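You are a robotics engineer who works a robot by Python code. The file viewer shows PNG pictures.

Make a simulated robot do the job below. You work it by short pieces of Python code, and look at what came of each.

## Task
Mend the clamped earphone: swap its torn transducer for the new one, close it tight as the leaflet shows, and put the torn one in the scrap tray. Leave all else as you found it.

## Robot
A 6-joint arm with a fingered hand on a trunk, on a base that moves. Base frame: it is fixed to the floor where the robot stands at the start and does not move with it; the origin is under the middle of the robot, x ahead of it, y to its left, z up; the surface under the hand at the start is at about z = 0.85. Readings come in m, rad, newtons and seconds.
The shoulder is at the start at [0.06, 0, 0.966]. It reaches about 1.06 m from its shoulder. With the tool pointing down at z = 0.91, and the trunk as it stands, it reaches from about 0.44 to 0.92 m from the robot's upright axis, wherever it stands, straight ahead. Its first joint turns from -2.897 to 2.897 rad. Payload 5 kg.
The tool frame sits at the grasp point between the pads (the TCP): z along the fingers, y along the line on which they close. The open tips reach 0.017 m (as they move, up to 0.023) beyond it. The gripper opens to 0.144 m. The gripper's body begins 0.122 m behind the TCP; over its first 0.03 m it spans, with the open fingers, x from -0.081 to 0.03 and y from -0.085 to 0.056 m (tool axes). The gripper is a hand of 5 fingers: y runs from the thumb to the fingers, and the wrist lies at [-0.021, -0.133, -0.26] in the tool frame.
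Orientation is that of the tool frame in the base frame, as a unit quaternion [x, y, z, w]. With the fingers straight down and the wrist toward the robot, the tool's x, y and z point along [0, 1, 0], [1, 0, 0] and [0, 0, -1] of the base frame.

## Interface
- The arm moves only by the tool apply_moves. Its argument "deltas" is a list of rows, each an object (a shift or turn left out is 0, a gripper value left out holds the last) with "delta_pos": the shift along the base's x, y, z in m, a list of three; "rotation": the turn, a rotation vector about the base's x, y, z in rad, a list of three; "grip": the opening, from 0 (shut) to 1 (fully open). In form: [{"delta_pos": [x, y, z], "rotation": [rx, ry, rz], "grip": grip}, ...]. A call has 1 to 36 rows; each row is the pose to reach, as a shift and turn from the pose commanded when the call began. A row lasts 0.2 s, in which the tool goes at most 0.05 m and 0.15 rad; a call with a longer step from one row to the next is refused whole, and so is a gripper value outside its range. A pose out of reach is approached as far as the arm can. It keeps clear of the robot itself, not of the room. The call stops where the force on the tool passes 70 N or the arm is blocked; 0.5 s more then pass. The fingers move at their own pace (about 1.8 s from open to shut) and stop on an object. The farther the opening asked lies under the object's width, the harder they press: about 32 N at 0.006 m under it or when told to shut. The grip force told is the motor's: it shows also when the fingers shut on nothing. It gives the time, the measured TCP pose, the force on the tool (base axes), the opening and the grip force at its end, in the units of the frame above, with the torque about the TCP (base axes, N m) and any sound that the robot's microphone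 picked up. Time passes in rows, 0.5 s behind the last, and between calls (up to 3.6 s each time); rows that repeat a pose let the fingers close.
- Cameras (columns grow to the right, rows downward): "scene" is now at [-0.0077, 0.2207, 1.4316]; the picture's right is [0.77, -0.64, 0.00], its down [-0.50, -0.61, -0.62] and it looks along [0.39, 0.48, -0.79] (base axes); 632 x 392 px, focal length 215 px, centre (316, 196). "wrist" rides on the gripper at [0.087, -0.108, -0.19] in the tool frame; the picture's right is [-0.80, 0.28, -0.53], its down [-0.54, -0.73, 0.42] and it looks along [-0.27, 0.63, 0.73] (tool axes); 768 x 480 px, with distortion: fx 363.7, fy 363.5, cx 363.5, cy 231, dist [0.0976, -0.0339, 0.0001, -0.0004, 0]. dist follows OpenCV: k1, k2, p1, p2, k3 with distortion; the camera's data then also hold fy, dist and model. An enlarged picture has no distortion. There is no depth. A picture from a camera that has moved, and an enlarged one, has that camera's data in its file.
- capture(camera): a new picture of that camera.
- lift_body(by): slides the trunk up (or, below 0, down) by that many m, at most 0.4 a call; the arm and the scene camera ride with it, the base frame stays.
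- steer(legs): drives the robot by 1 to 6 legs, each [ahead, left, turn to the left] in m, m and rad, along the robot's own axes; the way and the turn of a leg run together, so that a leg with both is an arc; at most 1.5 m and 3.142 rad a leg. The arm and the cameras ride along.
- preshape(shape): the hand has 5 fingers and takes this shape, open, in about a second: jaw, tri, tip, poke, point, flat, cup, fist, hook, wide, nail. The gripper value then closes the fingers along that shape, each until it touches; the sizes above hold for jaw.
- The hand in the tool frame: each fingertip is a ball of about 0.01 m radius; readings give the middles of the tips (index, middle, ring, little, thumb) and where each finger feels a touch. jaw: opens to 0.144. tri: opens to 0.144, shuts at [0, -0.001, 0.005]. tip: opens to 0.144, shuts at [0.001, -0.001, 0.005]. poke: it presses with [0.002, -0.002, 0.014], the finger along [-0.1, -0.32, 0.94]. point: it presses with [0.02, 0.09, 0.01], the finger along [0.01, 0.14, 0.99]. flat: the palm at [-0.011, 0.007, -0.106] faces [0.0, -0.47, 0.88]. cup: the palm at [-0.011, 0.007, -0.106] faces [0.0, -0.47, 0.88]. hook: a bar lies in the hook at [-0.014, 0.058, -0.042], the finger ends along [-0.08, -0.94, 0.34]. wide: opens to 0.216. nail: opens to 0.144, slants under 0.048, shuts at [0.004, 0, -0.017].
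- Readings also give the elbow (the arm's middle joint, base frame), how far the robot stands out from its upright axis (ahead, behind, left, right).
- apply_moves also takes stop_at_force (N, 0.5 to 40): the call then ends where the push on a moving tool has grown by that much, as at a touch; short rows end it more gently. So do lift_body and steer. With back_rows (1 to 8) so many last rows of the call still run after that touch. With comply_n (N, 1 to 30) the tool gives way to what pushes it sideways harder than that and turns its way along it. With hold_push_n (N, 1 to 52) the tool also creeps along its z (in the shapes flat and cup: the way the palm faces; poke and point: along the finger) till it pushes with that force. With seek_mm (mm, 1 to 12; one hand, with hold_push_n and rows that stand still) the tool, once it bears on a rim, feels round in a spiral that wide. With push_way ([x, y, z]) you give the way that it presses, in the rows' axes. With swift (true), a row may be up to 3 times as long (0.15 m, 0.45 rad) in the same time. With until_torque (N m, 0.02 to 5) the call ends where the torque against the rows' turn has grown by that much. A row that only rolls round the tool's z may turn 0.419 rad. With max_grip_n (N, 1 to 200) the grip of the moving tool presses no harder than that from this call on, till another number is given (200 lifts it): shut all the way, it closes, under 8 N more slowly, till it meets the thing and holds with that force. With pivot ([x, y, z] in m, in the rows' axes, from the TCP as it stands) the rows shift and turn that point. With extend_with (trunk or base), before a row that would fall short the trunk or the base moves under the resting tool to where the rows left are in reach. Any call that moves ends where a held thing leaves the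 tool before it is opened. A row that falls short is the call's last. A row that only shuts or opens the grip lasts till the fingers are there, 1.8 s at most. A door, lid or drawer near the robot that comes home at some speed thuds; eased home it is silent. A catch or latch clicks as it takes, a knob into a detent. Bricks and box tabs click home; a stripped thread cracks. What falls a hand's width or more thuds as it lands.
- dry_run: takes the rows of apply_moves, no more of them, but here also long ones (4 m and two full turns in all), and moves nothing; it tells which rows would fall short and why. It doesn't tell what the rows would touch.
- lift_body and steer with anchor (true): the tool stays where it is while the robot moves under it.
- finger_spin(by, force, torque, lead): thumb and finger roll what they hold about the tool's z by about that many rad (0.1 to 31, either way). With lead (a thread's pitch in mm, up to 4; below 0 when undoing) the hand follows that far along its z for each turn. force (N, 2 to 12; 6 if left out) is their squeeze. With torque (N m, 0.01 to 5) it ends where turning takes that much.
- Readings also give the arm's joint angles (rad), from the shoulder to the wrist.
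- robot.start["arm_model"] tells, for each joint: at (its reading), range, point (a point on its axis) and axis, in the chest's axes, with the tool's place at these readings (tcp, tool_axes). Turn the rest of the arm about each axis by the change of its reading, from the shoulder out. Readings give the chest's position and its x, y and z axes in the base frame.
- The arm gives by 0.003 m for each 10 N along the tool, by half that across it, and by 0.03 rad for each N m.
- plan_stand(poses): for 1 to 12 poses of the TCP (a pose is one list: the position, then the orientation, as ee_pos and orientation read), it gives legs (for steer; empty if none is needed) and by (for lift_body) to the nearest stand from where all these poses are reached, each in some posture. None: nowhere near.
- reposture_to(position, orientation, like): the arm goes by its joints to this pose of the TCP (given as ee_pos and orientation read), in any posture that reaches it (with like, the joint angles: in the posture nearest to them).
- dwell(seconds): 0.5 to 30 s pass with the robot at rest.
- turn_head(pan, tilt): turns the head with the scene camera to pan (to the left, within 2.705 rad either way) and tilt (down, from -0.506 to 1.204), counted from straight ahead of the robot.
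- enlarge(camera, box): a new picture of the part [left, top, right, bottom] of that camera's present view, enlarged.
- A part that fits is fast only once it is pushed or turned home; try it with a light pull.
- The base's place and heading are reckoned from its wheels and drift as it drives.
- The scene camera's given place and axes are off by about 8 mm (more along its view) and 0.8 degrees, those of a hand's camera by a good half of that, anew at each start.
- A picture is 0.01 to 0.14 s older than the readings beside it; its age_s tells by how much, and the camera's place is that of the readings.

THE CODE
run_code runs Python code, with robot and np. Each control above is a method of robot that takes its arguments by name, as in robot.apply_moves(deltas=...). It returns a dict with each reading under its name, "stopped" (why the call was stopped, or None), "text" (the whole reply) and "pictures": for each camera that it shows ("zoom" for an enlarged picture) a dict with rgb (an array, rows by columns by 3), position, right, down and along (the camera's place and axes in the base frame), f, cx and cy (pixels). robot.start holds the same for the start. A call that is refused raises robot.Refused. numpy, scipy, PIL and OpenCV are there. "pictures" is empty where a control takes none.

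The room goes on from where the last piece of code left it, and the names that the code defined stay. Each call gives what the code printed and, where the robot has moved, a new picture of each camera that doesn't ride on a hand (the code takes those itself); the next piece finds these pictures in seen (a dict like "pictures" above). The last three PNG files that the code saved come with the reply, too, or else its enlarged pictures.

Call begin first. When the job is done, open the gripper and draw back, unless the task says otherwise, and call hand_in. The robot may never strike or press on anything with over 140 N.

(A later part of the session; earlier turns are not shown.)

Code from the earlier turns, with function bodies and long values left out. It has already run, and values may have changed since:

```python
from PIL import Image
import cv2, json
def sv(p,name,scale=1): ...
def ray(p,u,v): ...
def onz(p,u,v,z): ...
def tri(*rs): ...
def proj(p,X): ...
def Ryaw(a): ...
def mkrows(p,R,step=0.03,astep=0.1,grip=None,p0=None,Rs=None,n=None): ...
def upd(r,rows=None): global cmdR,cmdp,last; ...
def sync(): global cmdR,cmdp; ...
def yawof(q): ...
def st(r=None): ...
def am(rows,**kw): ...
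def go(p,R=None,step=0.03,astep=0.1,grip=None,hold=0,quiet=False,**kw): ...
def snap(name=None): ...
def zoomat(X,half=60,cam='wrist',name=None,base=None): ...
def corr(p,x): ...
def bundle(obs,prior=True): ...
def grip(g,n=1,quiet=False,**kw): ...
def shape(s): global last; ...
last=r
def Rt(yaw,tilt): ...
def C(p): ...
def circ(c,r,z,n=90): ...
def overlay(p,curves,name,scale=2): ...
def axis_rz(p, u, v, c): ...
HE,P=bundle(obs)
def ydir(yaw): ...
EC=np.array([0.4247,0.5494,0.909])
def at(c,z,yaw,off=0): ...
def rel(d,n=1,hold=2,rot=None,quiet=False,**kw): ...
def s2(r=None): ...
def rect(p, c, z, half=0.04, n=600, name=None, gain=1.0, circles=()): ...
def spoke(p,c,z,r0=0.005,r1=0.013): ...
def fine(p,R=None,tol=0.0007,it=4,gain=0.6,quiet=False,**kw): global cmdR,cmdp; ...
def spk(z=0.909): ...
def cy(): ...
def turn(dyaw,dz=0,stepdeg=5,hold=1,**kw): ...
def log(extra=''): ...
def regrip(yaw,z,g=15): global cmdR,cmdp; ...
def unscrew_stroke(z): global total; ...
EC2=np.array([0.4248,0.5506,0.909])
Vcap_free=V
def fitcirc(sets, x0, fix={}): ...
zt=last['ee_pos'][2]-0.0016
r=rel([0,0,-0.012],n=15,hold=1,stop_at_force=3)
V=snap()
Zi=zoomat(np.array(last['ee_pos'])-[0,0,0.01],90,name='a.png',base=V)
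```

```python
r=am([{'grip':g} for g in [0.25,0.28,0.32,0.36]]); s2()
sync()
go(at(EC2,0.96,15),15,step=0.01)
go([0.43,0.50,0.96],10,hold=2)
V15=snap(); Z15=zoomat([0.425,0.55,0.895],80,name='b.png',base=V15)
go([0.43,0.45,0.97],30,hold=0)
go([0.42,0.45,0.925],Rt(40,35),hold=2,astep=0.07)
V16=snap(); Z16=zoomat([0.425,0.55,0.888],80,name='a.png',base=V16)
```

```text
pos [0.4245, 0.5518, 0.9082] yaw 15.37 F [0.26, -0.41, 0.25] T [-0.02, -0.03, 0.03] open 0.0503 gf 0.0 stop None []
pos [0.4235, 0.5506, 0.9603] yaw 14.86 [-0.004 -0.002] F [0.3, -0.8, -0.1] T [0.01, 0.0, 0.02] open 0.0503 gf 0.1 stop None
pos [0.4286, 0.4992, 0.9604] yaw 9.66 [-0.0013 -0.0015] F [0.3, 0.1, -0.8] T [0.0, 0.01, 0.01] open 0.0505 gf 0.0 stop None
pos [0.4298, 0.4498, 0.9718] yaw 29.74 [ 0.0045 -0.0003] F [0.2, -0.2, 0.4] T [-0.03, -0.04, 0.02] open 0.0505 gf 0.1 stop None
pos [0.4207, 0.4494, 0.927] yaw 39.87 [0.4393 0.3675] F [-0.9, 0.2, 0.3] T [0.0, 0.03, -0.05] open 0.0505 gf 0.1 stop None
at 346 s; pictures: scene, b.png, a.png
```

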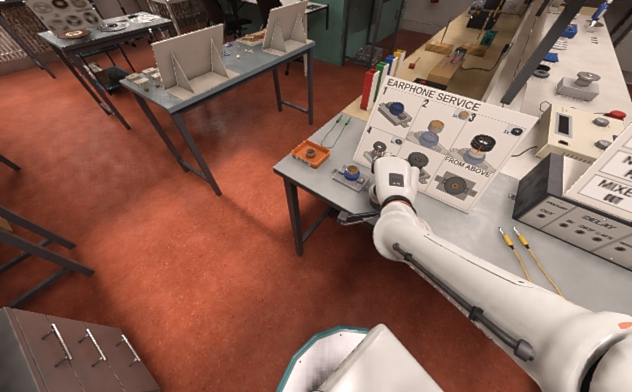

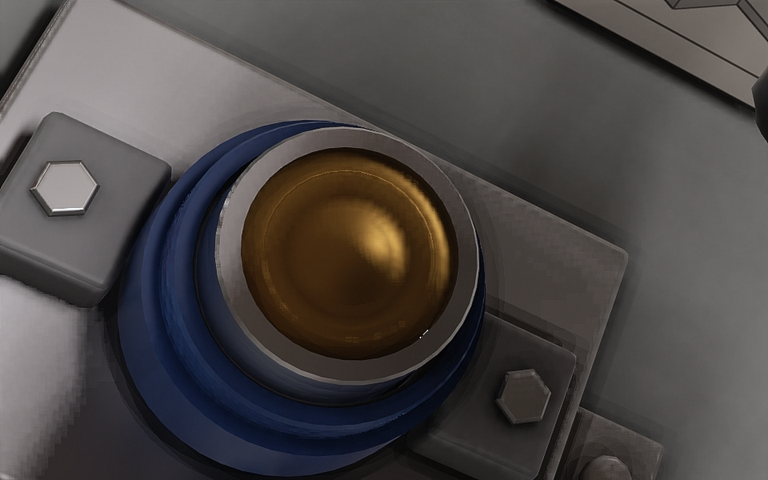

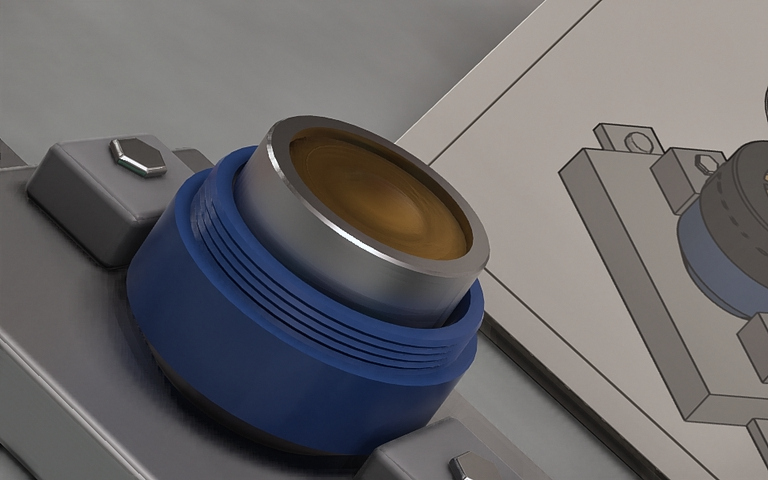

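```python
go([0.43,0.42,0.97],25,hold=0,astep=0.07,grip=0.54)
CA=np.array([0.4505,0.3345])
go(at(CA,0.915,20),20,hold=2,step=0.02)
V17=snap(); Z17=zoomat([*CA,0.865],80,name='a.png',base=V17)
rect(Z17,CA,0.873,name='b.png',gain=2.5,circles=[0.0158,0.0285],half=0.035,n=700);
```

```text
pos [0.4299, 0.4171, 0.9717] yaw 24.65 [-0.0049 -0.004 ] F [0.4, -1.0, -0.3] T [0.02, 0.0, -0.01] open 0.0768 gf 0.1 stop None
pos [0.4498, 0.3328, 0.9158] yaw 19.79 [ 0.001  -0.0056] F [-0.2, -0.5, -0.3] T [0.01, -0.01, -0.01] open 0.0768 gf 0.0 stop None
at 351 s; pictures: scene, a.png, b.png
```

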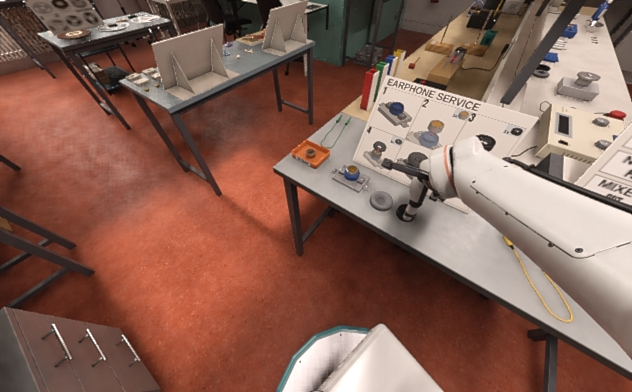

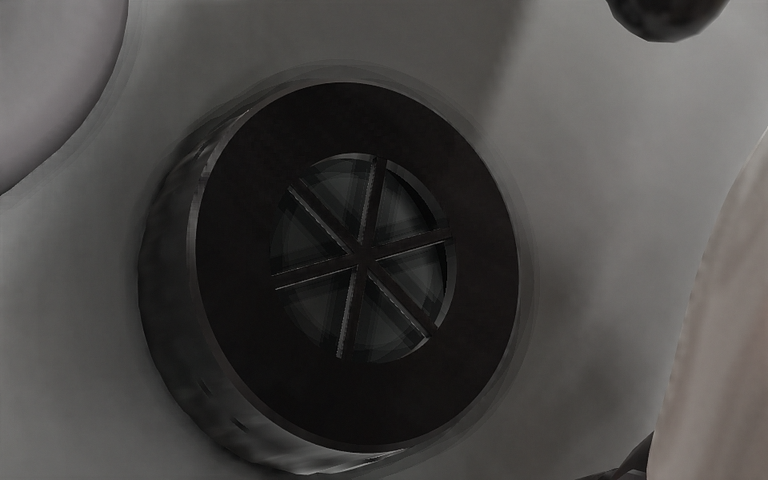

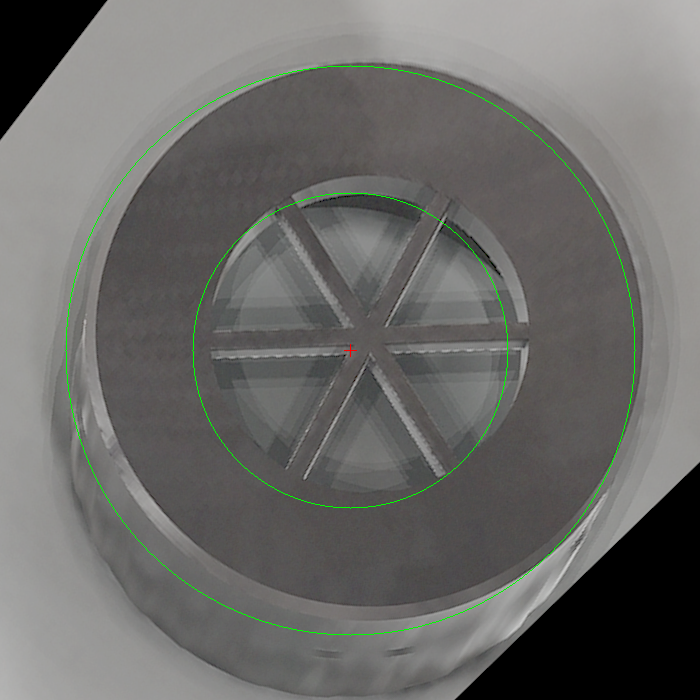

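```python
go(at(CA,0.88,20),20,step=0.01,hold=1)
fine(at(CA,0.88,20),20)
r=rel([0,0,0.8685-last['ee_pos'][2]],n=8,hold=1,stop_at_force=3)
fine(at(CA,0.8685,20),20)
r=grip(0.2,n=5,max_grip_n=15); print(r['touch'],r['fingertips'])
cap_grasp=np.array(last['ee_pos'])
V=snap(); Zc0=zoomat(last['ee_pos'],90,name='a.png',base=V)
r=rel([0,0,0.025],n=6,hold=2); print(r.get('touch'))
V=snap(); Zc1=zoomat(last['ee_pos'],90,name='b.png',base=V)
```

```text
pos [0.4496, 0.3326, 0.8826] yaw 19.95 [ 0.001  -0.0056] F [-0.7, 0.4, -0.2] T [0.01, -0.02, 0.0] open 0.0768 gf 0.0 stop None
pos [0.4503, 0.3342, 0.879] yaw 19.79 F [-1.0, -0.3, 0.5] T [0.02, 0.0, 0.02] open 0.0768 gf 0.0 stop None []
pos [0.4512, 0.3347, 0.8683] yaw 19.79 F [0.0, -0.4, -0.8] T [0.0, -0.02, 0.02] open 0.0768 gf 0.1 stop None []
pos [0.4512, 0.3347, 0.8683] yaw 19.79 F [0.0, -0.4, -0.8] T [0.0, -0.02, 0.02] open 0.0768 gf 0.1 stop None []
pos [0.4512, 0.3346, 0.8686] yaw 19.79 [-0.0021  0.0039] F [-0.9, 0.8, 0.3] T [0.02, -0.01, -0.02] open 0.0483 gf 15.6 stop None
[[0.0095, 0.0262, 0.005], [-0.0094, 0.0258, 0.0045], None, None, [-0.0007, -0.0285, 0.0048]] [[0.0127, 0.0329, 0.0045], [-0.0131, 0.0329, 0.0053], [-0.0347, -0.0067, -0.0922], [-0.0517, -0.0078, -0.1003], [0.0001, -0.037, 0.0036]]
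pos [0.4517, 0.3352, 0.8939] yaw 19.79 F [0.12, -0.11, -0.48] T [-0.01, -0.03, 0.01] open 0.0482 gf 14.9 stop None []
[[0.0091, 0.0254, 0.0055], [-0.0091, 0.0249, 0.0055], None, None, [0.0001, -0.0289, 0.0045]]
at 360 s; pictures: scene, a.png, b.png
```

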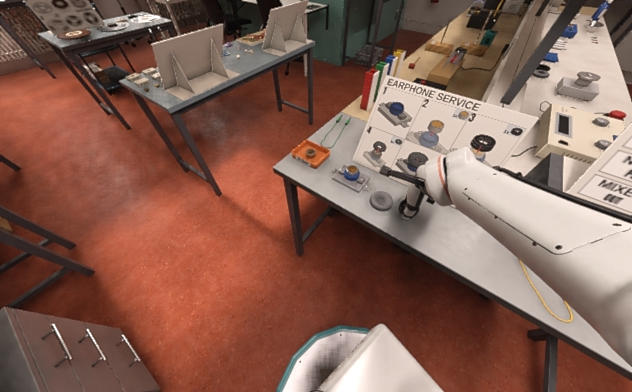

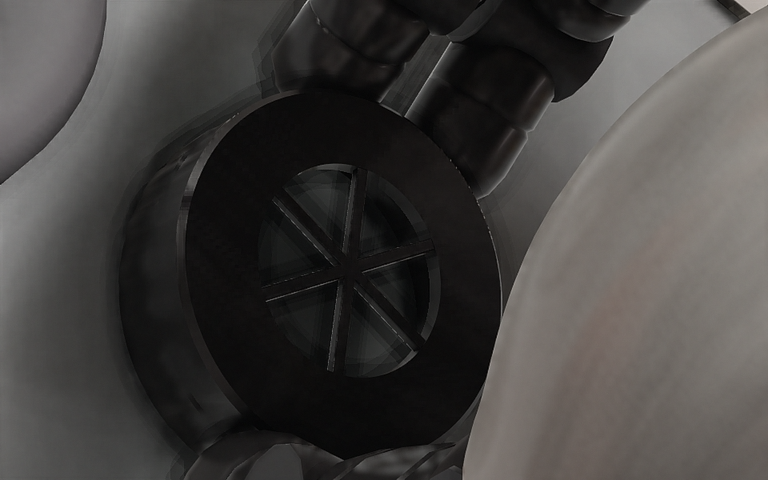

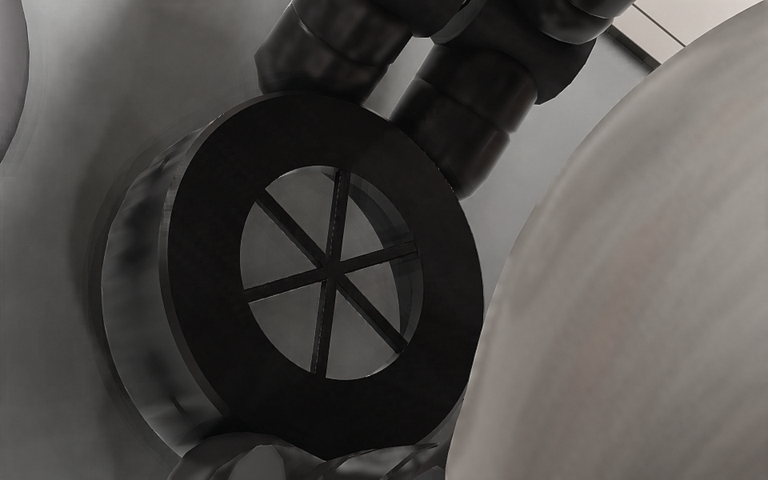

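```python
sync()
go(at(CA,0.96,20),20,step=0.015)
go(at(EC2,0.96,60),60,step=0.025)
go(at(EC2,0.94,105),105,step=0.01,hold=1)
fine(at(EC2,0.935,105),105)
r=rel([0,0,0.918-last['ee_pos'][2]],n=10,hold=1,stop_at_force=2.5)
V=snap('a.png'); Zc2=zoomat(np.array(last['ee_pos'])-[0,0,0.015],110,name='b.png',base=V); Vc2=V
def crop(V,box,name,k=4,gain=1.6):
    im=V['rgb'][box[1]:box[3],box[0]:box[2]]
    im=np.clip(255*(im/255.)**(1/gain),0,255).astype(np.uint8)
    im=cv2.resize(im,None,fx=k,fy=k,interpolation=cv2.INTER_CUBIC)
    if name: Image.fromarray(im).save(name)
    return im
Image.fromarray(np.hstack([crop(Vcap_free,(220,230,400,440),None),crop(V,(220,230,400,440),None)])).save('c.png')
```

```text
pos [0.449, 0.3329, 0.96] yaw 20.36 [-0.0084 -0.0015] F [-0.3, -0.7, -0.9] T [-0.03, -0.02, -0.01] open 0.0474 gf 14.6 stop None
pos [0.4224, 0.5497, 0.9601] yaw 60.45 [ 0.0023 -0.0068] F [0.2, 0.2, -0.1] T [0.0, -0.02, 0.01] open 0.0481 gf 15.1 stop None
pos [0.4234, 0.5476, 0.9405] yaw 105.17 [0.0012 0.0062] F [1.2, -0.7, -0.4] T [0.05, -0.01, -0.04] open 0.048 gf 15.1 stop None
pos [0.4255, 0.5507, 0.9351] yaw 105.17 F [-0.7, 0.6, 0.0] T [0.0, -0.04, -0.02] open 0.0481 gf 15.0 stop None []
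pos [0.425, 0.5521, 0.9181] yaw 105.17 F [-0.1, 0.0, -0.2] T [-0.01, 0.0, -0.04] open 0.048 gf 15.3 stop None []
at 370 s; pictures: scene, a.png, b.png, c.png
```

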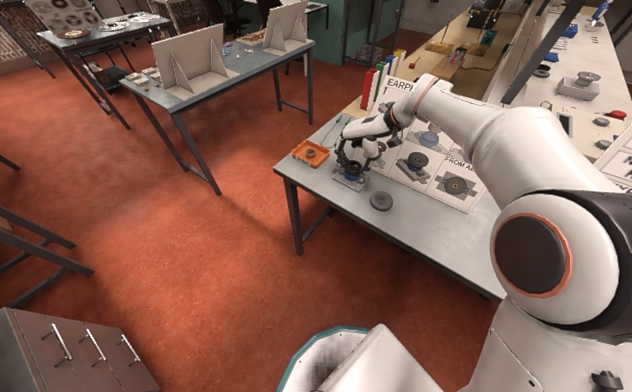

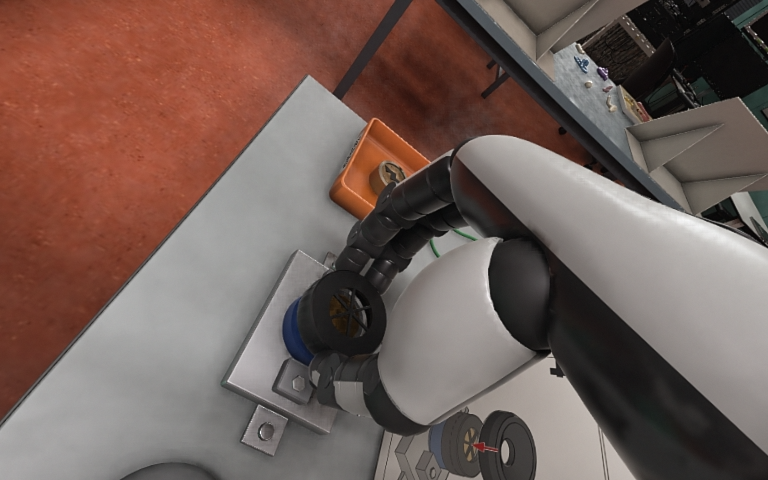

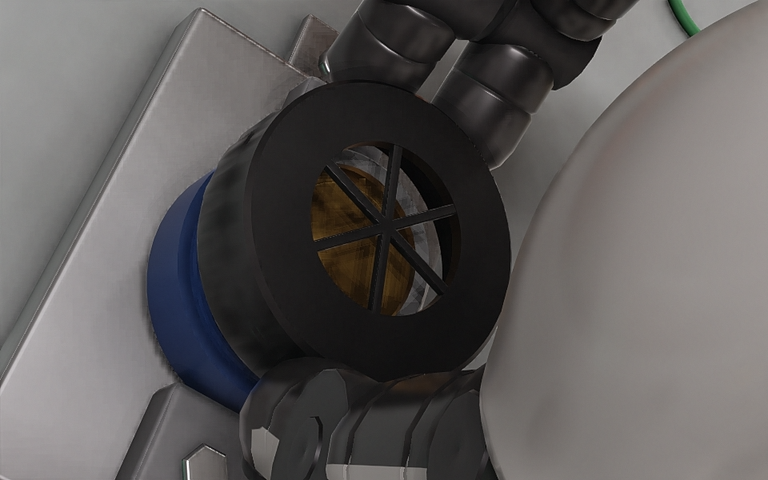

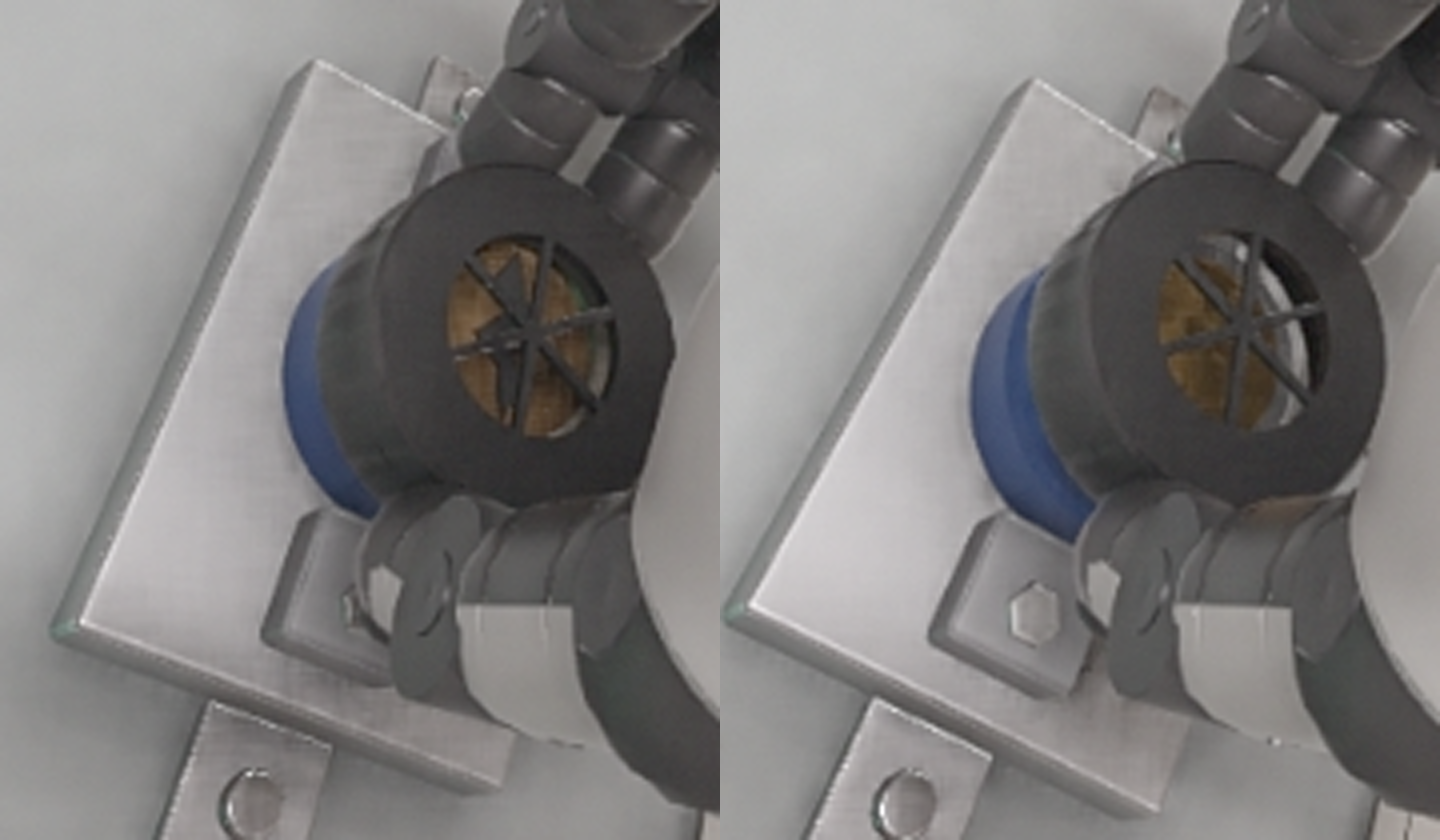

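```python
def off(V,g,FL,FR,zt):
    q=C(V); b=((onz(q,*FL,0.8655)-P['FL'])+(onz(q,*FR,0.8655)-P['FR']))/2
    return onz(q,*g,zt)-b, b
f=lambda u,v:(220+u/4-0.375,230+v/4-0.375)
print(off(Vcap_free,f(535,334),f(318,62),f(80,622),0.9104+0.0055))
print(off(Vc2,f(524,330),f(312,80),f(30,607),0.9181+0.0044))
print(off(Vc2,f(524,330),f(312,80),f(30,607),0.9181+0.0055))
print(P['g'])
```

```text
(array([0.4239, 0.5463, 0.9159]), array([0.0015, 0.0018, 0.    ]))
(array([0.4245, 0.5493, 0.9225]), array([-0.0009,  0.0036,  0.    ]))
(array([0.4242, 0.5486, 0.9236]), array([-0.0009,  0.0036,  0.    ]))
[0.4246 0.5492 0.909 ]
at 370 s; pictures: none, as the robot has not moved
```

```python
r=rel([0,-0.0005,-0.016],n=20,hold=1,stop_at_force=3); print(r.get('touch'))
V=snap('a.png'); Zc3=zoomat(np.array(last['ee_pos'])-[0,0,0.015],110,name='b.png',base=V); Vc3=V
Si=zoomat(EC,25,cam='scene',name='c.png')
```

```text
pos [0.426, 0.5512, 0.9114] yaw 105.17 F [0.4, 0.2, 1.2] T [-0.01, -0.01, -0.01] open 0.048 gf 15.5 stop stopped in row 13: the force on the tool changed by as much as was asked; the commanded pose now lies on the row's line, as far along as the tool got []
[[0.0094, 0.0271, 0.0065], [-0.0079, 0.0269, 0.0053], None, None, [0.0011, -0.0288, 0.0044]]
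at 373 s; pictures: scene, a.png, b.png, c.png
```

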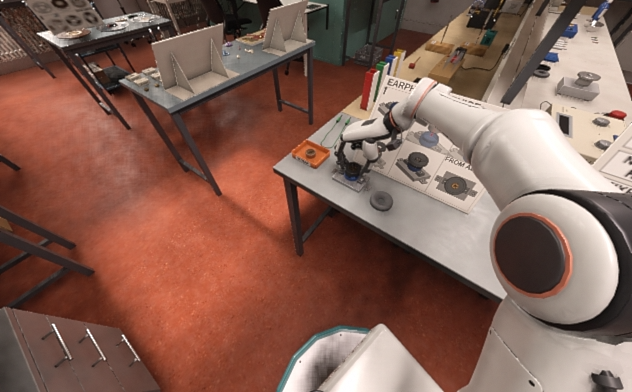

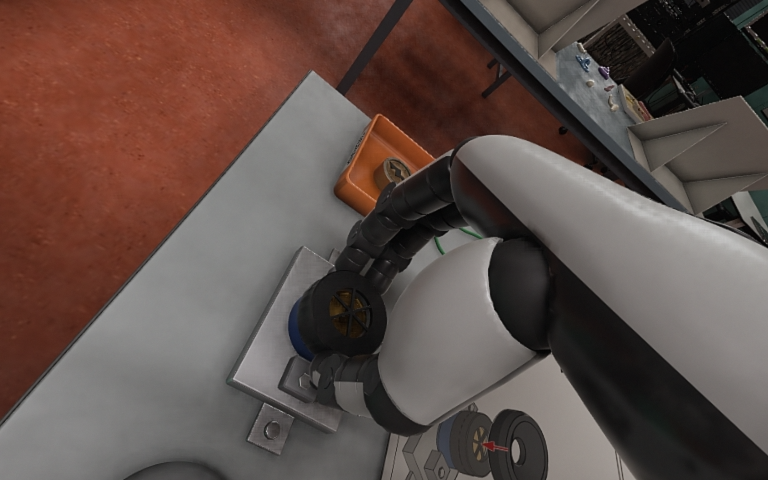

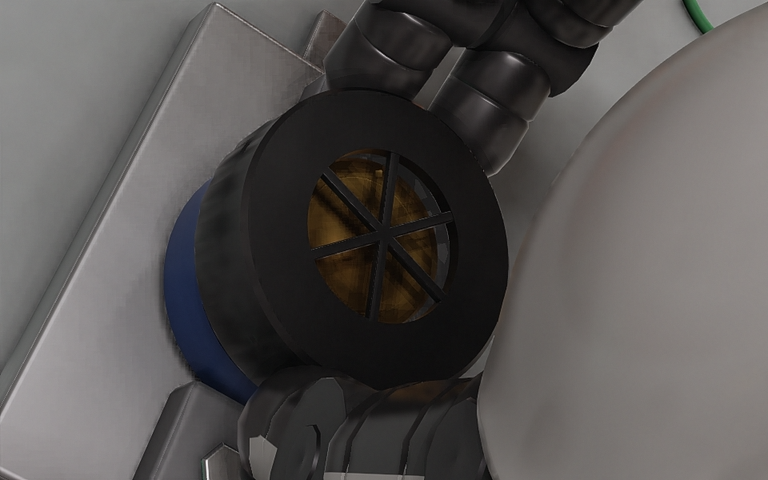

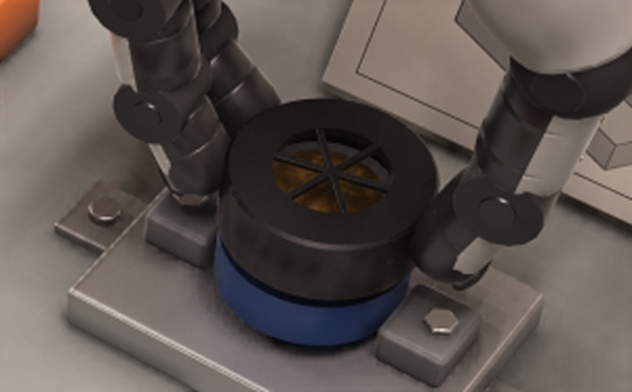

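```python
r=rel([0,0,-0.0015],quiet=True); log('push')
tin=0
for i in range(6):
    r=turn(-10,dz=-0.00005,hold=2,until_torque=0.25); tin+=10; log((tin,))
    if r['stopped'] or abs(r['torque'][2])>0.15 or np.abs(r['mean force']).max()>12: break
V=snap('a.png'); Z=zoomat(np.array(last['ee_pos'])-[0,0,0.015],110,name='b.png',base=V)
Si=zoomat(EC,25,cam='scene',name='c.png')
```

```text
[0.426, 0.5514, 0.9112] 105.17 [0.04, -0.81, 2.68] [0.04, 0.03, 0.02] 0.048 push None []
[0.4255, 0.5515, 0.911] 95.04 [-0.17, -0.26, 2.58] [0.06, -0.03, -0.01] 0.048 (10,) None []
[0.4259, 0.5513, 0.9078] 84.96 [2.47, 2.26, -1.88] [0.08, 0.0, 0.01] 0.048 (20,) None []
[0.426, 0.551, 0.9078] 74.94 [2.79, 2.6, -1.43] [0.1, -0.09, 0.03] 0.0482 (30,) None []
[0.4258, 0.5511, 0.9077] 65.04 [2.49, 0.27, -1.72] [0.08, 0.02, 0.02] 0.0482 (40,) None []
[0.4257, 0.5509, 0.9077] 55.45 [3.9, 0.67, -2.08] [0.05, -0.06, 0.03] 0.0482 (50,) None []
[0.4257, 0.5508, 0.9077] 44.97 [2.47, -1.21, -1.75] [0.03, -0.04, 0.0] 0.0482 (60,) None []
at 379 s; pictures: scene, a.png, b.png, c.png
```

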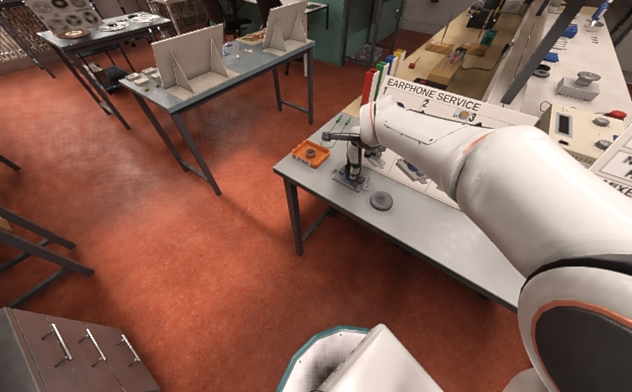

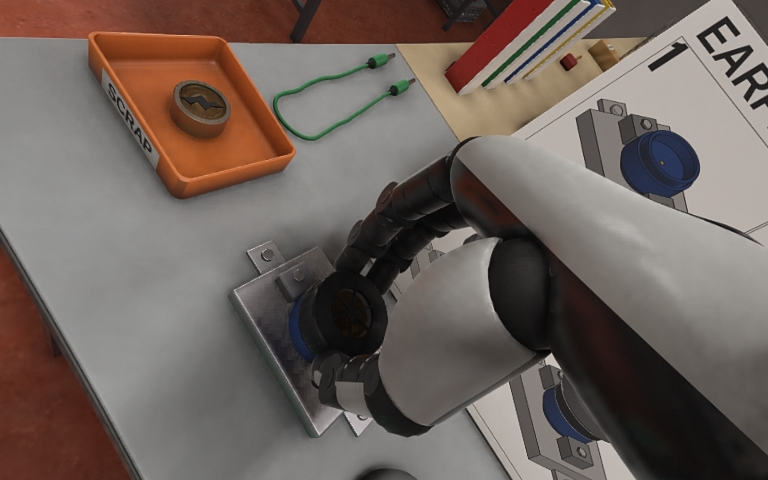

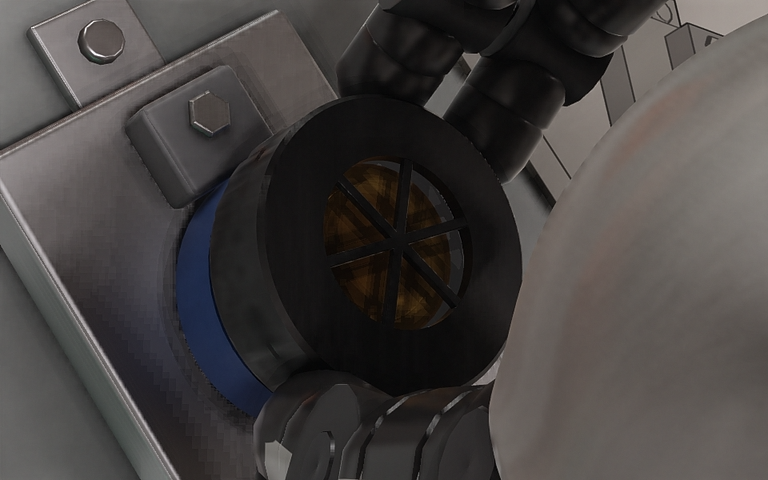

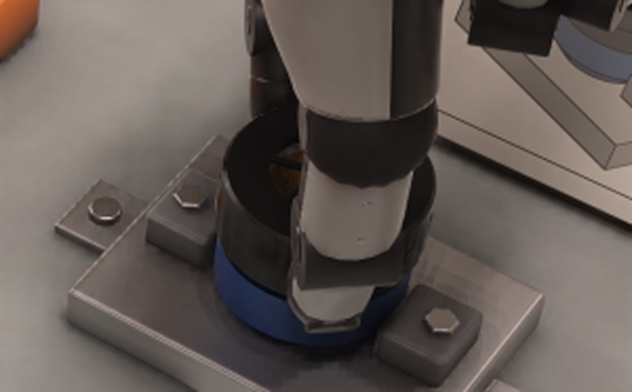

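```python
r=rel([0,0,-0.001],quiet=True)
for i in range(2):
    r=turn(-30,dz=-0.00012,hold=2,until_torque=0.15); tin+=30; log((tin,spk(0.913)))
EC2=np.array([0.4252,0.5508,0.909])
def screw_stroke(z,n=4,d=30):
    global tin
    regrip(100,z)
    for i in range(n):
        y0=yawof(last['orientation'])[0]
        r=turn(-d,dz=-0.0015*d/360,hold=2,until_torque=0.15); tin+=y0-yawof(last['orientation'])[0]; log((round(tin),spk(z+0.006)))
        if r['stopped'] or np.abs(r['mean force']).max()>15 or abs(r['torque'][2])>0.13: return 'stop'
    return 'on'
for z in [0.907,0.9065,0.906]:
    res=screw_stroke(z); print(res)
    if res!='on': break
V=snap('a.png'); Si=zoomat(EC,25,cam='scene',name='c.png')
```

```text
[0.4255, 0.5508, 0.9086] 15.44 [2.45, -0.45, 1.46] [0.01, -0.01, 0.01] 0.0477 (90, 30.1) None []
[0.4239, 0.5512, 0.9082] -15.12 [1.65, -2.92, 0.96] [-0.02, -0.05, 0.04] 0.0479 (120, 59.5) None []
[0.4256, 0.5521, 0.9068] 99.76 [-0.08, 1.33, 0.17] [0.05, 0.02, -0.01] 0.0475 gripped 37.6 None []
[0.4255, 0.5513, 0.9058] 69.85 [1.59, 2.92, -0.22] [0.09, 0.0, 0.05] 0.0476 (150, 29.3) None []
[0.4255, 0.5511, 0.9058] 39.95 [0.73, 0.31, -0.1] [0.01, -0.02, -0.04] 0.0481 (180, 56.6) None []
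[0.4255, 0.5512, 0.9056] 9.82 [0.11, -1.26, -0.2] [0.01, -0.04, -0.01] 0.0481 (210, 30.8) None []
[0.4256, 0.5501, 0.9055] -20.11 [-0.18, -1.5, 0.21] [-0.05, -0.01, 0.03] 0.0478 (240, 59.5) None []
on
[0.4246, 0.5513, 0.9054] 100.21 [-0.22, 0.61, 0.29] [-0.05, 0.0, 0.0] 0.0496 gripped 44.5 None []
[0.4246, 0.5514, 0.9055] 70.08 [0.3, -0.66, 0.43] [-0.04, 0.02, 0.03] 0.0489 (270, 30.4) None []
[0.4244, 0.5514, 0.9053] 40.1 [0.26, -1.27, 0.44] [0.0, -0.04, 0.05] 0.0485 (300, 58.8) None []
[0.4244, 0.5515, 0.9051] 10.46 [0.54, -0.56, -0.17] [-0.02, -0.04, 0.01] 0.049 (330, 30.8) None []
[0.4241, 0.5512, 0.9051] -19.7 [-0.82, -3.46, -0.52] [0.01, -0.08, 0.03] 0.0494 (360, 59.4) None []
on
[0.426, 0.5518, 0.9055] 99.87 [-0.1, 0.23, 0.25] [-0.04, 0.04, -0.05] 0.0492 gripped 32.2 None []
[0.4256, 0.5517, 0.9056] 69.61 [2.61, -1.49, 0.31] [0.01, -0.01, 0.03] 0.0483 (390, 30.1) None []
[0.4252, 0.5514, 0.9056] 40.1 [1.54, -2.44, 0.64] [0.0, -0.03, 0.05] 0.0482 (420, 58.1) None []
[0.4246, 0.5501, 0.9054] 9.9 [-0.22, -3.61, -0.33] [0.02, -0.04, 0.03] 0.0482 (450, 26.2) None []
[0.4246, 0.5503, 0.9051] -20.36 [0.05, -4.2, -0.24] [-0.03, -0.02, 0.04] 0.0488 (480, 59.4) None []
on
at 432 s; pictures: scene, a.png, c.png
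```

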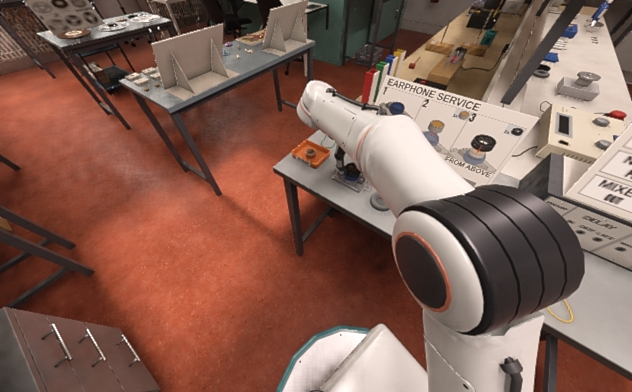

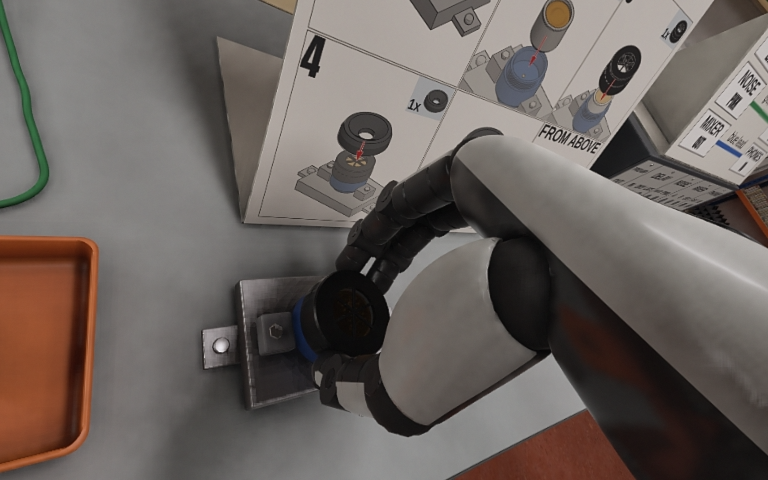

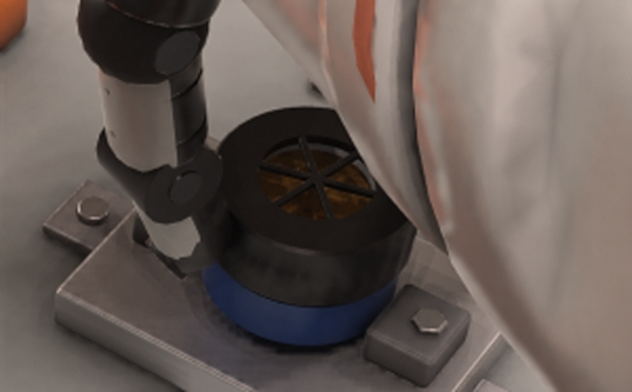

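```python
for z in [0.9055,0.905,0.9045,0.904]:
    res=screw_stroke(z); print(res)
    if res!='on': break
V=snap('a.png'); Si=zoomat(EC,25,cam='scene',name='c.png')
```

```text
[0.4255, 0.5516, 0.9053] 99.87 [0.03, 1.34, 0.04] [0.01, -0.01, 0.01] 0.0487 gripped 48.2 None []
[0.4265, 0.5511, 0.904] 69.72 [1.05, 1.06, 0.06] [0.0, -0.02, -0.01] 0.0491 (510, 21.7) None []
[0.4264, 0.5506, 0.9041] 39.84 [0.61, 0.17, -0.03] [0.02, -0.06, -0.01] 0.0489 (540, 59.3) None []
[0.4248, 0.5509, 0.9046] 9.82 [0.29, -0.98, 0.31] [0.01, -0.04, 0.04] 0.0489 (570, 30.3) None []
[0.4245, 0.5509, 0.9045] -20.27 [0.03, -1.21, -0.33] [-0.02, -0.05, 0.02] 0.0489 (600, 0.0) None []
on
[0.4256, 0.5527, 0.9053] 99.87 [-0.04, 0.71, 0.15] [0.0, -0.03, -0.05] 0.0485 gripped 57.8 None []
[0.4259, 0.5527, 0.9054] 69.96 [0.64, 0.11, -0.46] [-0.03, 0.0, 0.03] 0.0481 (630, 32.0) None []
[0.4255, 0.5517, 0.904] 39.84 [0.66, -1.75, -1.82] [-0.05, 0.01, 0.05] 0.048 (660, 0.3) None []
[0.4255, 0.551, 0.9031] 9.98 [0.79, -2.44, 0.11] [-0.01, -0.01, -0.01] 0.0481 (690, 30.6) None []
[0.4251, 0.5508, 0.9032] -20.46 [0.34, -4.16, 0.25] [-0.05, -0.06, 0.02] 0.0472 (720, 0.8) None []
on
[0.4257, 0.5516, 0.9056] 99.76 [-0.15, 1.56, 0.18] [0.03, -0.01, -0.02] 0.0464 gripped 42.5 None []
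[0.4258, 0.5514, 0.9054] 70.08 [0.83, 2.43, -0.29] [0.02, -0.01, 0.03] 0.0464 (750, 32.4) None []
[0.4255, 0.5503, 0.9042] 39.84 [1.0, 0.58, -0.07] [-0.04, -0.02, 0.05] 0.0465 (780, 2.3) None []
[0.4252, 0.5499, 0.9043] 10.14 [-0.01, -0.82, -0.15] [0.01, 0.04, -0.03] 0.0462 (810, 30.1) None []
[0.4258, 0.5505, 0.9052] -20.2 [-0.33, -2.13, -0.17] [0.01, 0.02, 0.03] 0.046 (840, 1.4) None []
on
[0.4248, 0.5506, 0.9034] 100.21 [0.28, 0.03, -0.03] [0.01, 0.0, 0.0] 0.0502 gripped 57.6 None []
[0.4247, 0.5508, 0.9034] 69.96 [0.3, 0.83, -0.22] [0.05, 0.01, -0.01] 0.0493 (871, 32.6) None []
[0.4249, 0.5509, 0.9037] 39.69 [1.05, 1.66, -0.14] [0.02, -0.01, 0.05] 0.0484 (901, 1.6) None []
[0.4251, 0.5507, 0.9037] 9.98 [2.91, 2.29, 0.09] [0.04, -0.07, 0.04] 0.0484 (931, 28.3) None []
[0.4253, 0.5504, 0.9035] -20.2 [2.77, 2.64, -0.37] [0.0, -0.04, 0.06] 0.0485 (961, 0.2) None []
on
at 499 s; pictures: scene, a.png, c.png
```

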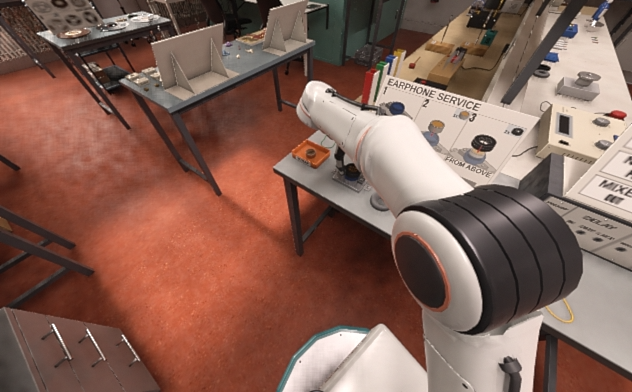

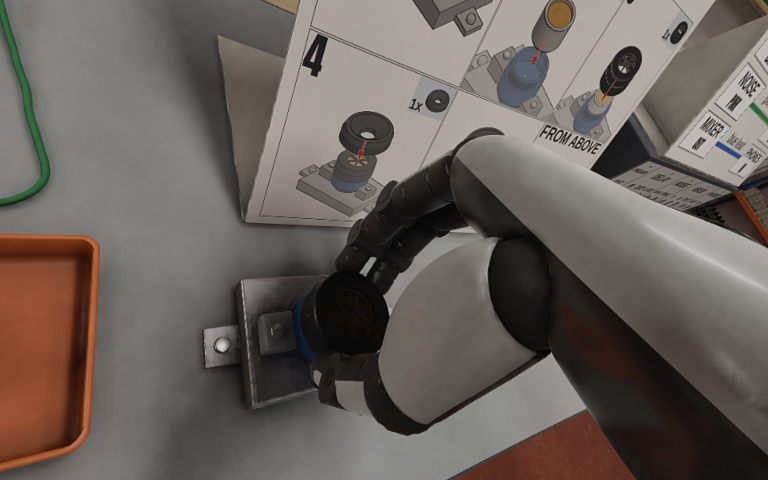

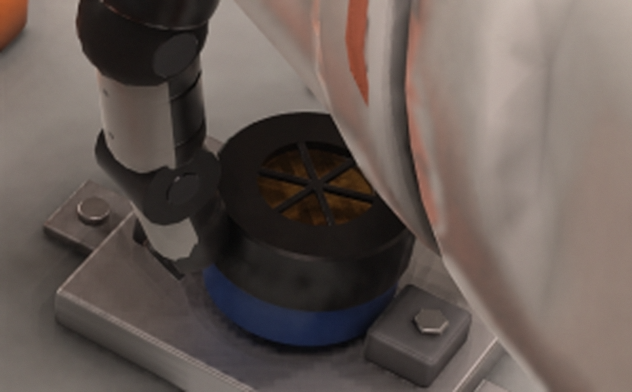

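```python
res=screw_stroke(0.9035,n=3); print(res)
def tq(n=4):
    global last
    T=[]
    for i in range(n):
        r=robot.dwell(seconds=0.5); T.append(r['torque'][2])
    last=r
    return round(float(np.mean(T)),3)
if res=='on':
    regrip(45,0.903,g=18)
    for i in range(12):
        y0=yawof(last['orientation'])[0]
        r=turn(-4,hold=1); tin+=y0-yawof(last['orientation'])[0]; t=tq(); log((round(tin),spk(),t))
        if r['stopped'] or t>0.1: break
V=snap('a.png'); Si=zoomat(EC,25,cam='scene',name='c.png')
```

```text
[0.4257, 0.5504, 0.9036] 99.98 [0.6, 1.5, 0.2] [0.0, 0.02, 0.02] 0.0491 gripped 58.9 None []
[0.4256, 0.5505, 0.9036] 70.3 [1.22, 0.0, 0.08] [-0.1, 0.06, 0.03] 0.0487 (991, 32.4) None []
[0.4255, 0.5499, 0.9037] 40.1 [1.2, 0.54, -0.01] [0.04, -0.04, 0.04] 0.0487 (1021, 1.4) None []
[0.4241, 0.5496, 0.9044] 10.14 [1.79, -0.92, 0.17] [0.01, 0.0, 0.05] 0.0487 (1051, 30.0) None []
on
[0.425, 0.5508, 0.9031] 44.97 [0.71, 0.62, -0.04] [0.0, 0.04, 0.02] 0.0491 gripped 30.8 None []
[0.4253, 0.5507, 0.9032] 40.97 [-1.53, 1.91, -0.19] [0.0, -0.03, 0.01] 0.049 (1055, 28.6, 0.048) None []
[0.4252, 0.551, 0.9031] 37.13 [0.58, -0.41, -0.12] [0.01, -0.02, 0.03] 0.049 (1059, 24.4, 0.015) None []
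[0.4253, 0.5508, 0.9032] 33.03 [-1.45, 1.94, 0.27] [-0.01, 0.01, 0.06] 0.0488 (1063, 17.7, 0.042) None []
[0.4251, 0.5499, 0.9036] 28.92 [0.29, -1.04, -0.24] [0.02, -0.04, -0.04] 0.0472 (1067, 17.7, -0.04) None []
[0.425, 0.5503, 0.9039] 25.16 [0.27, 0.0, -2.94] [0.04, -0.02, 0.02] 0.0473 (1071, 15.6, 0.02) None []
[0.4252, 0.5502, 0.9041] 21.1 [-1.99, 2.04, -3.23] [0.04, -0.07, -0.02] 0.0458 (1075, 7.7, -0.015) None []
[0.4249, 0.5523, 0.9041] 17.25 [-2.07, 2.31, -4.1] [0.04, -0.07, 0.05] 0.0457 (1079, 3.9, 0.045) None []
[0.4249, 0.5523, 0.904] 12.66 [0.21, -1.06, -3.98] [0.01, 0.02, 0.06] 0.0467 (1084, 0.6, 0.073) None []
[0.425, 0.552, 0.9038] 9.17 [0.36, 0.07, -1.11] [0.03, 0.0, 0.05] 0.0465 (1087, 52.8, 0.072) None []
[0.4251, 0.552, 0.9038] 5.11 [-1.72, 0.8, -1.14] [0.04, 0.01, 0.12] 0.0464 (1091, 50.8, 0.117) None []
at 549 s; pictures: scene, a.png, c.png
```

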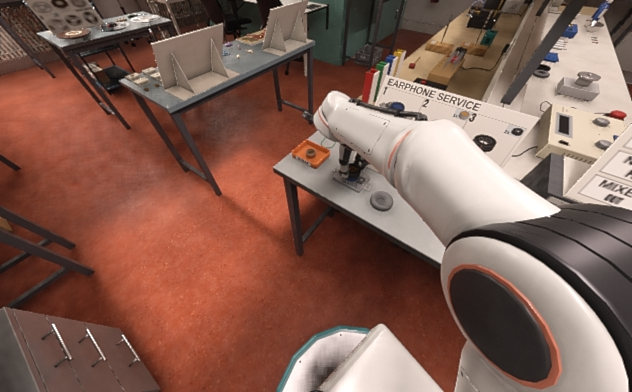

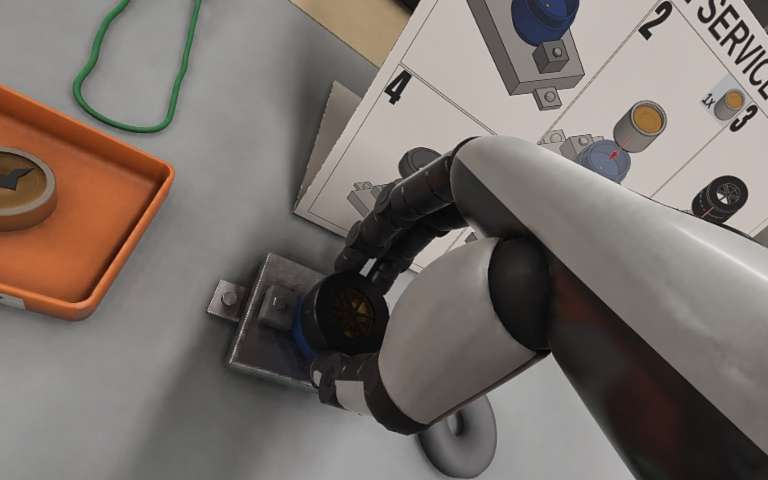

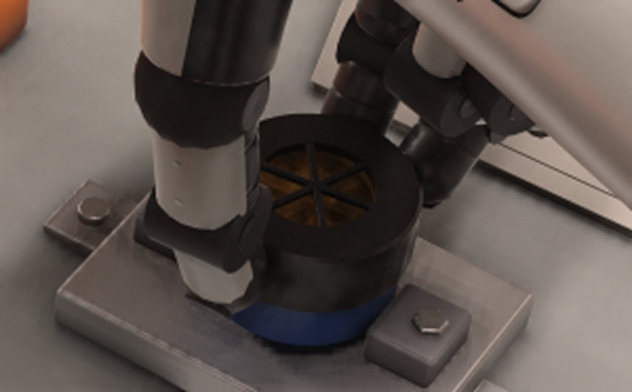

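```python
for i in range(6):
    y0=yawof(last['orientation'])[0]
    r=turn(-1.3,hold=1); snd=[l for l in r['text'].split('\n') if 'heard' in l]
    tin+=y0-yawof(last['orientation'])[0]; t=tq(); log((round(tin,1),spk(),t,snd))
    if r['stopped'] or t>0.18 or snd: break
V=snap('a.png')
```

```text
[0.4239, 0.552, 0.9032] 3.56 [0.84, -1.34, -0.2] [-0.02, -0.05, 0.05] 0.046 (1092.6, 49.7, 0.075, []) None []
[0.4239, 0.552, 0.9032] 2.59 [0.94, -0.69, -0.13] [-0.01, -0.04, 0.13] 0.0461 (1093.6, 48.5, 0.105, []) None []
[0.4239, 0.552, 0.9032] 1.3 [0.77, -1.36, -0.3] [0.01, -0.04, 0.12] 0.0461 (1094.9, 47.1, 0.133, []) None []
[0.4239, 0.5519, 0.9032] -0.08 [0.6, -1.6, 0.14] [-0.03, -0.03, 0.1] 0.0461 (1096.2, 46.0, 0.065, []) None []
[0.4258, 0.5508, 0.9032] -1.3 [-2.23, 0.34, -2.62] [-0.02, -0.04, 0.09] 0.0459 (1097.4, 42.8, 0.138, []) None []
[0.4258, 0.5511, 0.9032] -2.75 [-1.84, 1.86, -2.7] [0.01, -0.01, 0.12] 0.0459 (1098.8, 44.2, 0.135, []) None []
at 565 s; pictures: scene, a.png
```

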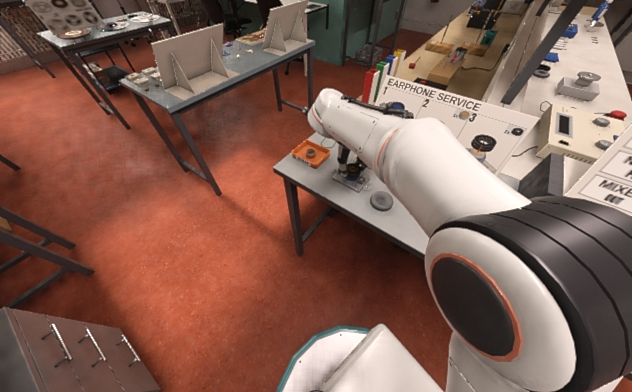

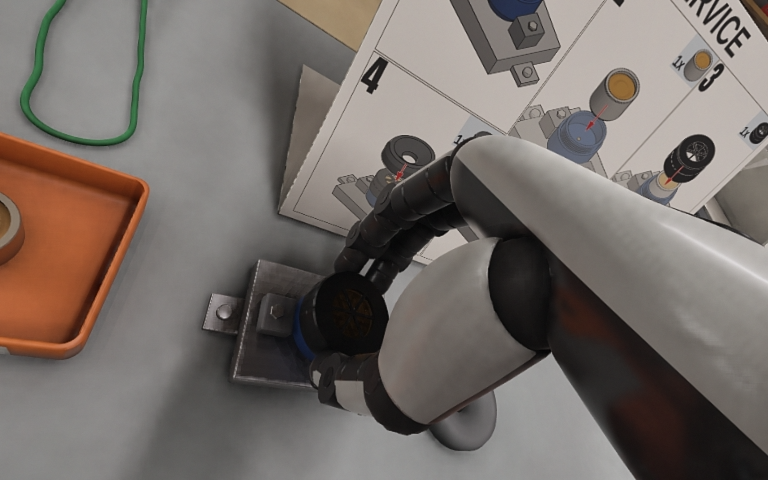

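```python
for i in range(7):
    y0=yawof(last['orientation'])[0]
    r=turn(-1.3,hold=1); snd=[l for l in r['text'].split('\n') if 'heard' in l]; t0=r['torque'][2]
    tin+=y0-yawof(last['orientation'])[0]; t=tq(); log((round(tin,1),spk(),t0,t,snd))
    if r['stopped'] or t>0.19 or snd: break
V=snap('a.png')
```

```text
[0.4259, 0.5512, 0.9031] -3.81 [-2.16, 1.47, -3.07] [0.0, 0.03, 0.16] 0.0461 (1099.9, 42.2, 0.14, 0.165, []) None []
[0.4258, 0.5512, 0.9031] -5.11 [-1.95, 1.89, -3.25] [0.04, 0.02, 0.11] 0.0461 (1101.2, 40.6, 0.18, 0.145, []) None []
[0.4258, 0.5522, 0.9029] -6.49 [-0.33, 0.75, -3.05] [-0.02, -0.04, 0.18] 0.0461 (1102.6, 40.3, 0.15, 0.155, []) None []
[0.426, 0.552, 0.9027] -7.7 [-2.64, 1.19, -0.83] [0.0, 0.02, 0.21] 0.0463 (1103.8, 39.1, 0.23, 0.193, []) None []
at 575 s; pictures: scene, a.png
```

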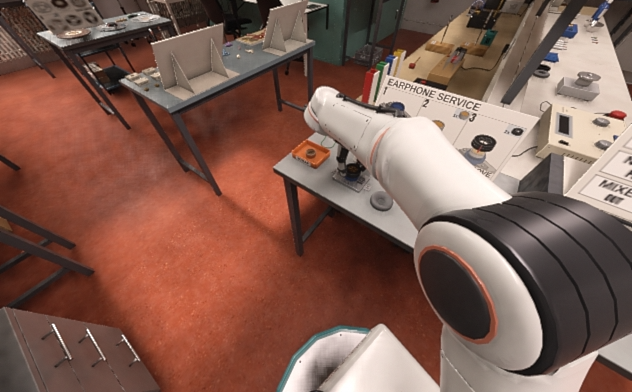

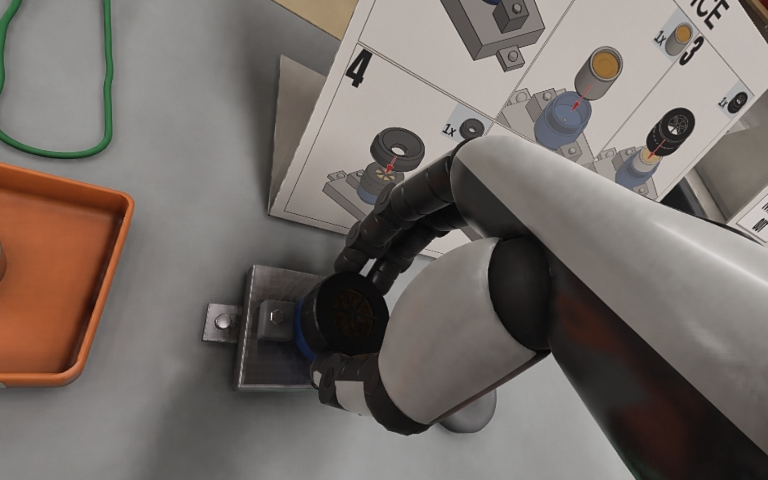

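```python
for i in range(2):
    y0=yawof(last['orientation'])[0]
    r=turn(-1.0,hold=1); snd=[l for l in r['text'].split('\n') if 'heard' in l]; t0=r['torque'][2]
    tin+=y0-yawof(last['orientation'])[0]; t=tq(); log((round(tin,1),spk(),t0,t,snd))
    if r['stopped'] or t>0.235 or snd: break
V=snap('a.png')
```

```text
[0.4259, 0.5519, 0.9028] -8.92 [-2.09, 2.26, 0.08] [0.02, -0.03, 0.17] 0.0466 (1104.9, 38.1, 0.2, 0.19, []) None []
[0.4259, 0.552, 0.9029] -9.57 [-1.64, 2.32, -1.34] [0.01, -0.02, 0.19] 0.0465 (1105.5, 37.5, 0.2, 0.208, []) None []
at 580 s; pictures: scene, a.png
```

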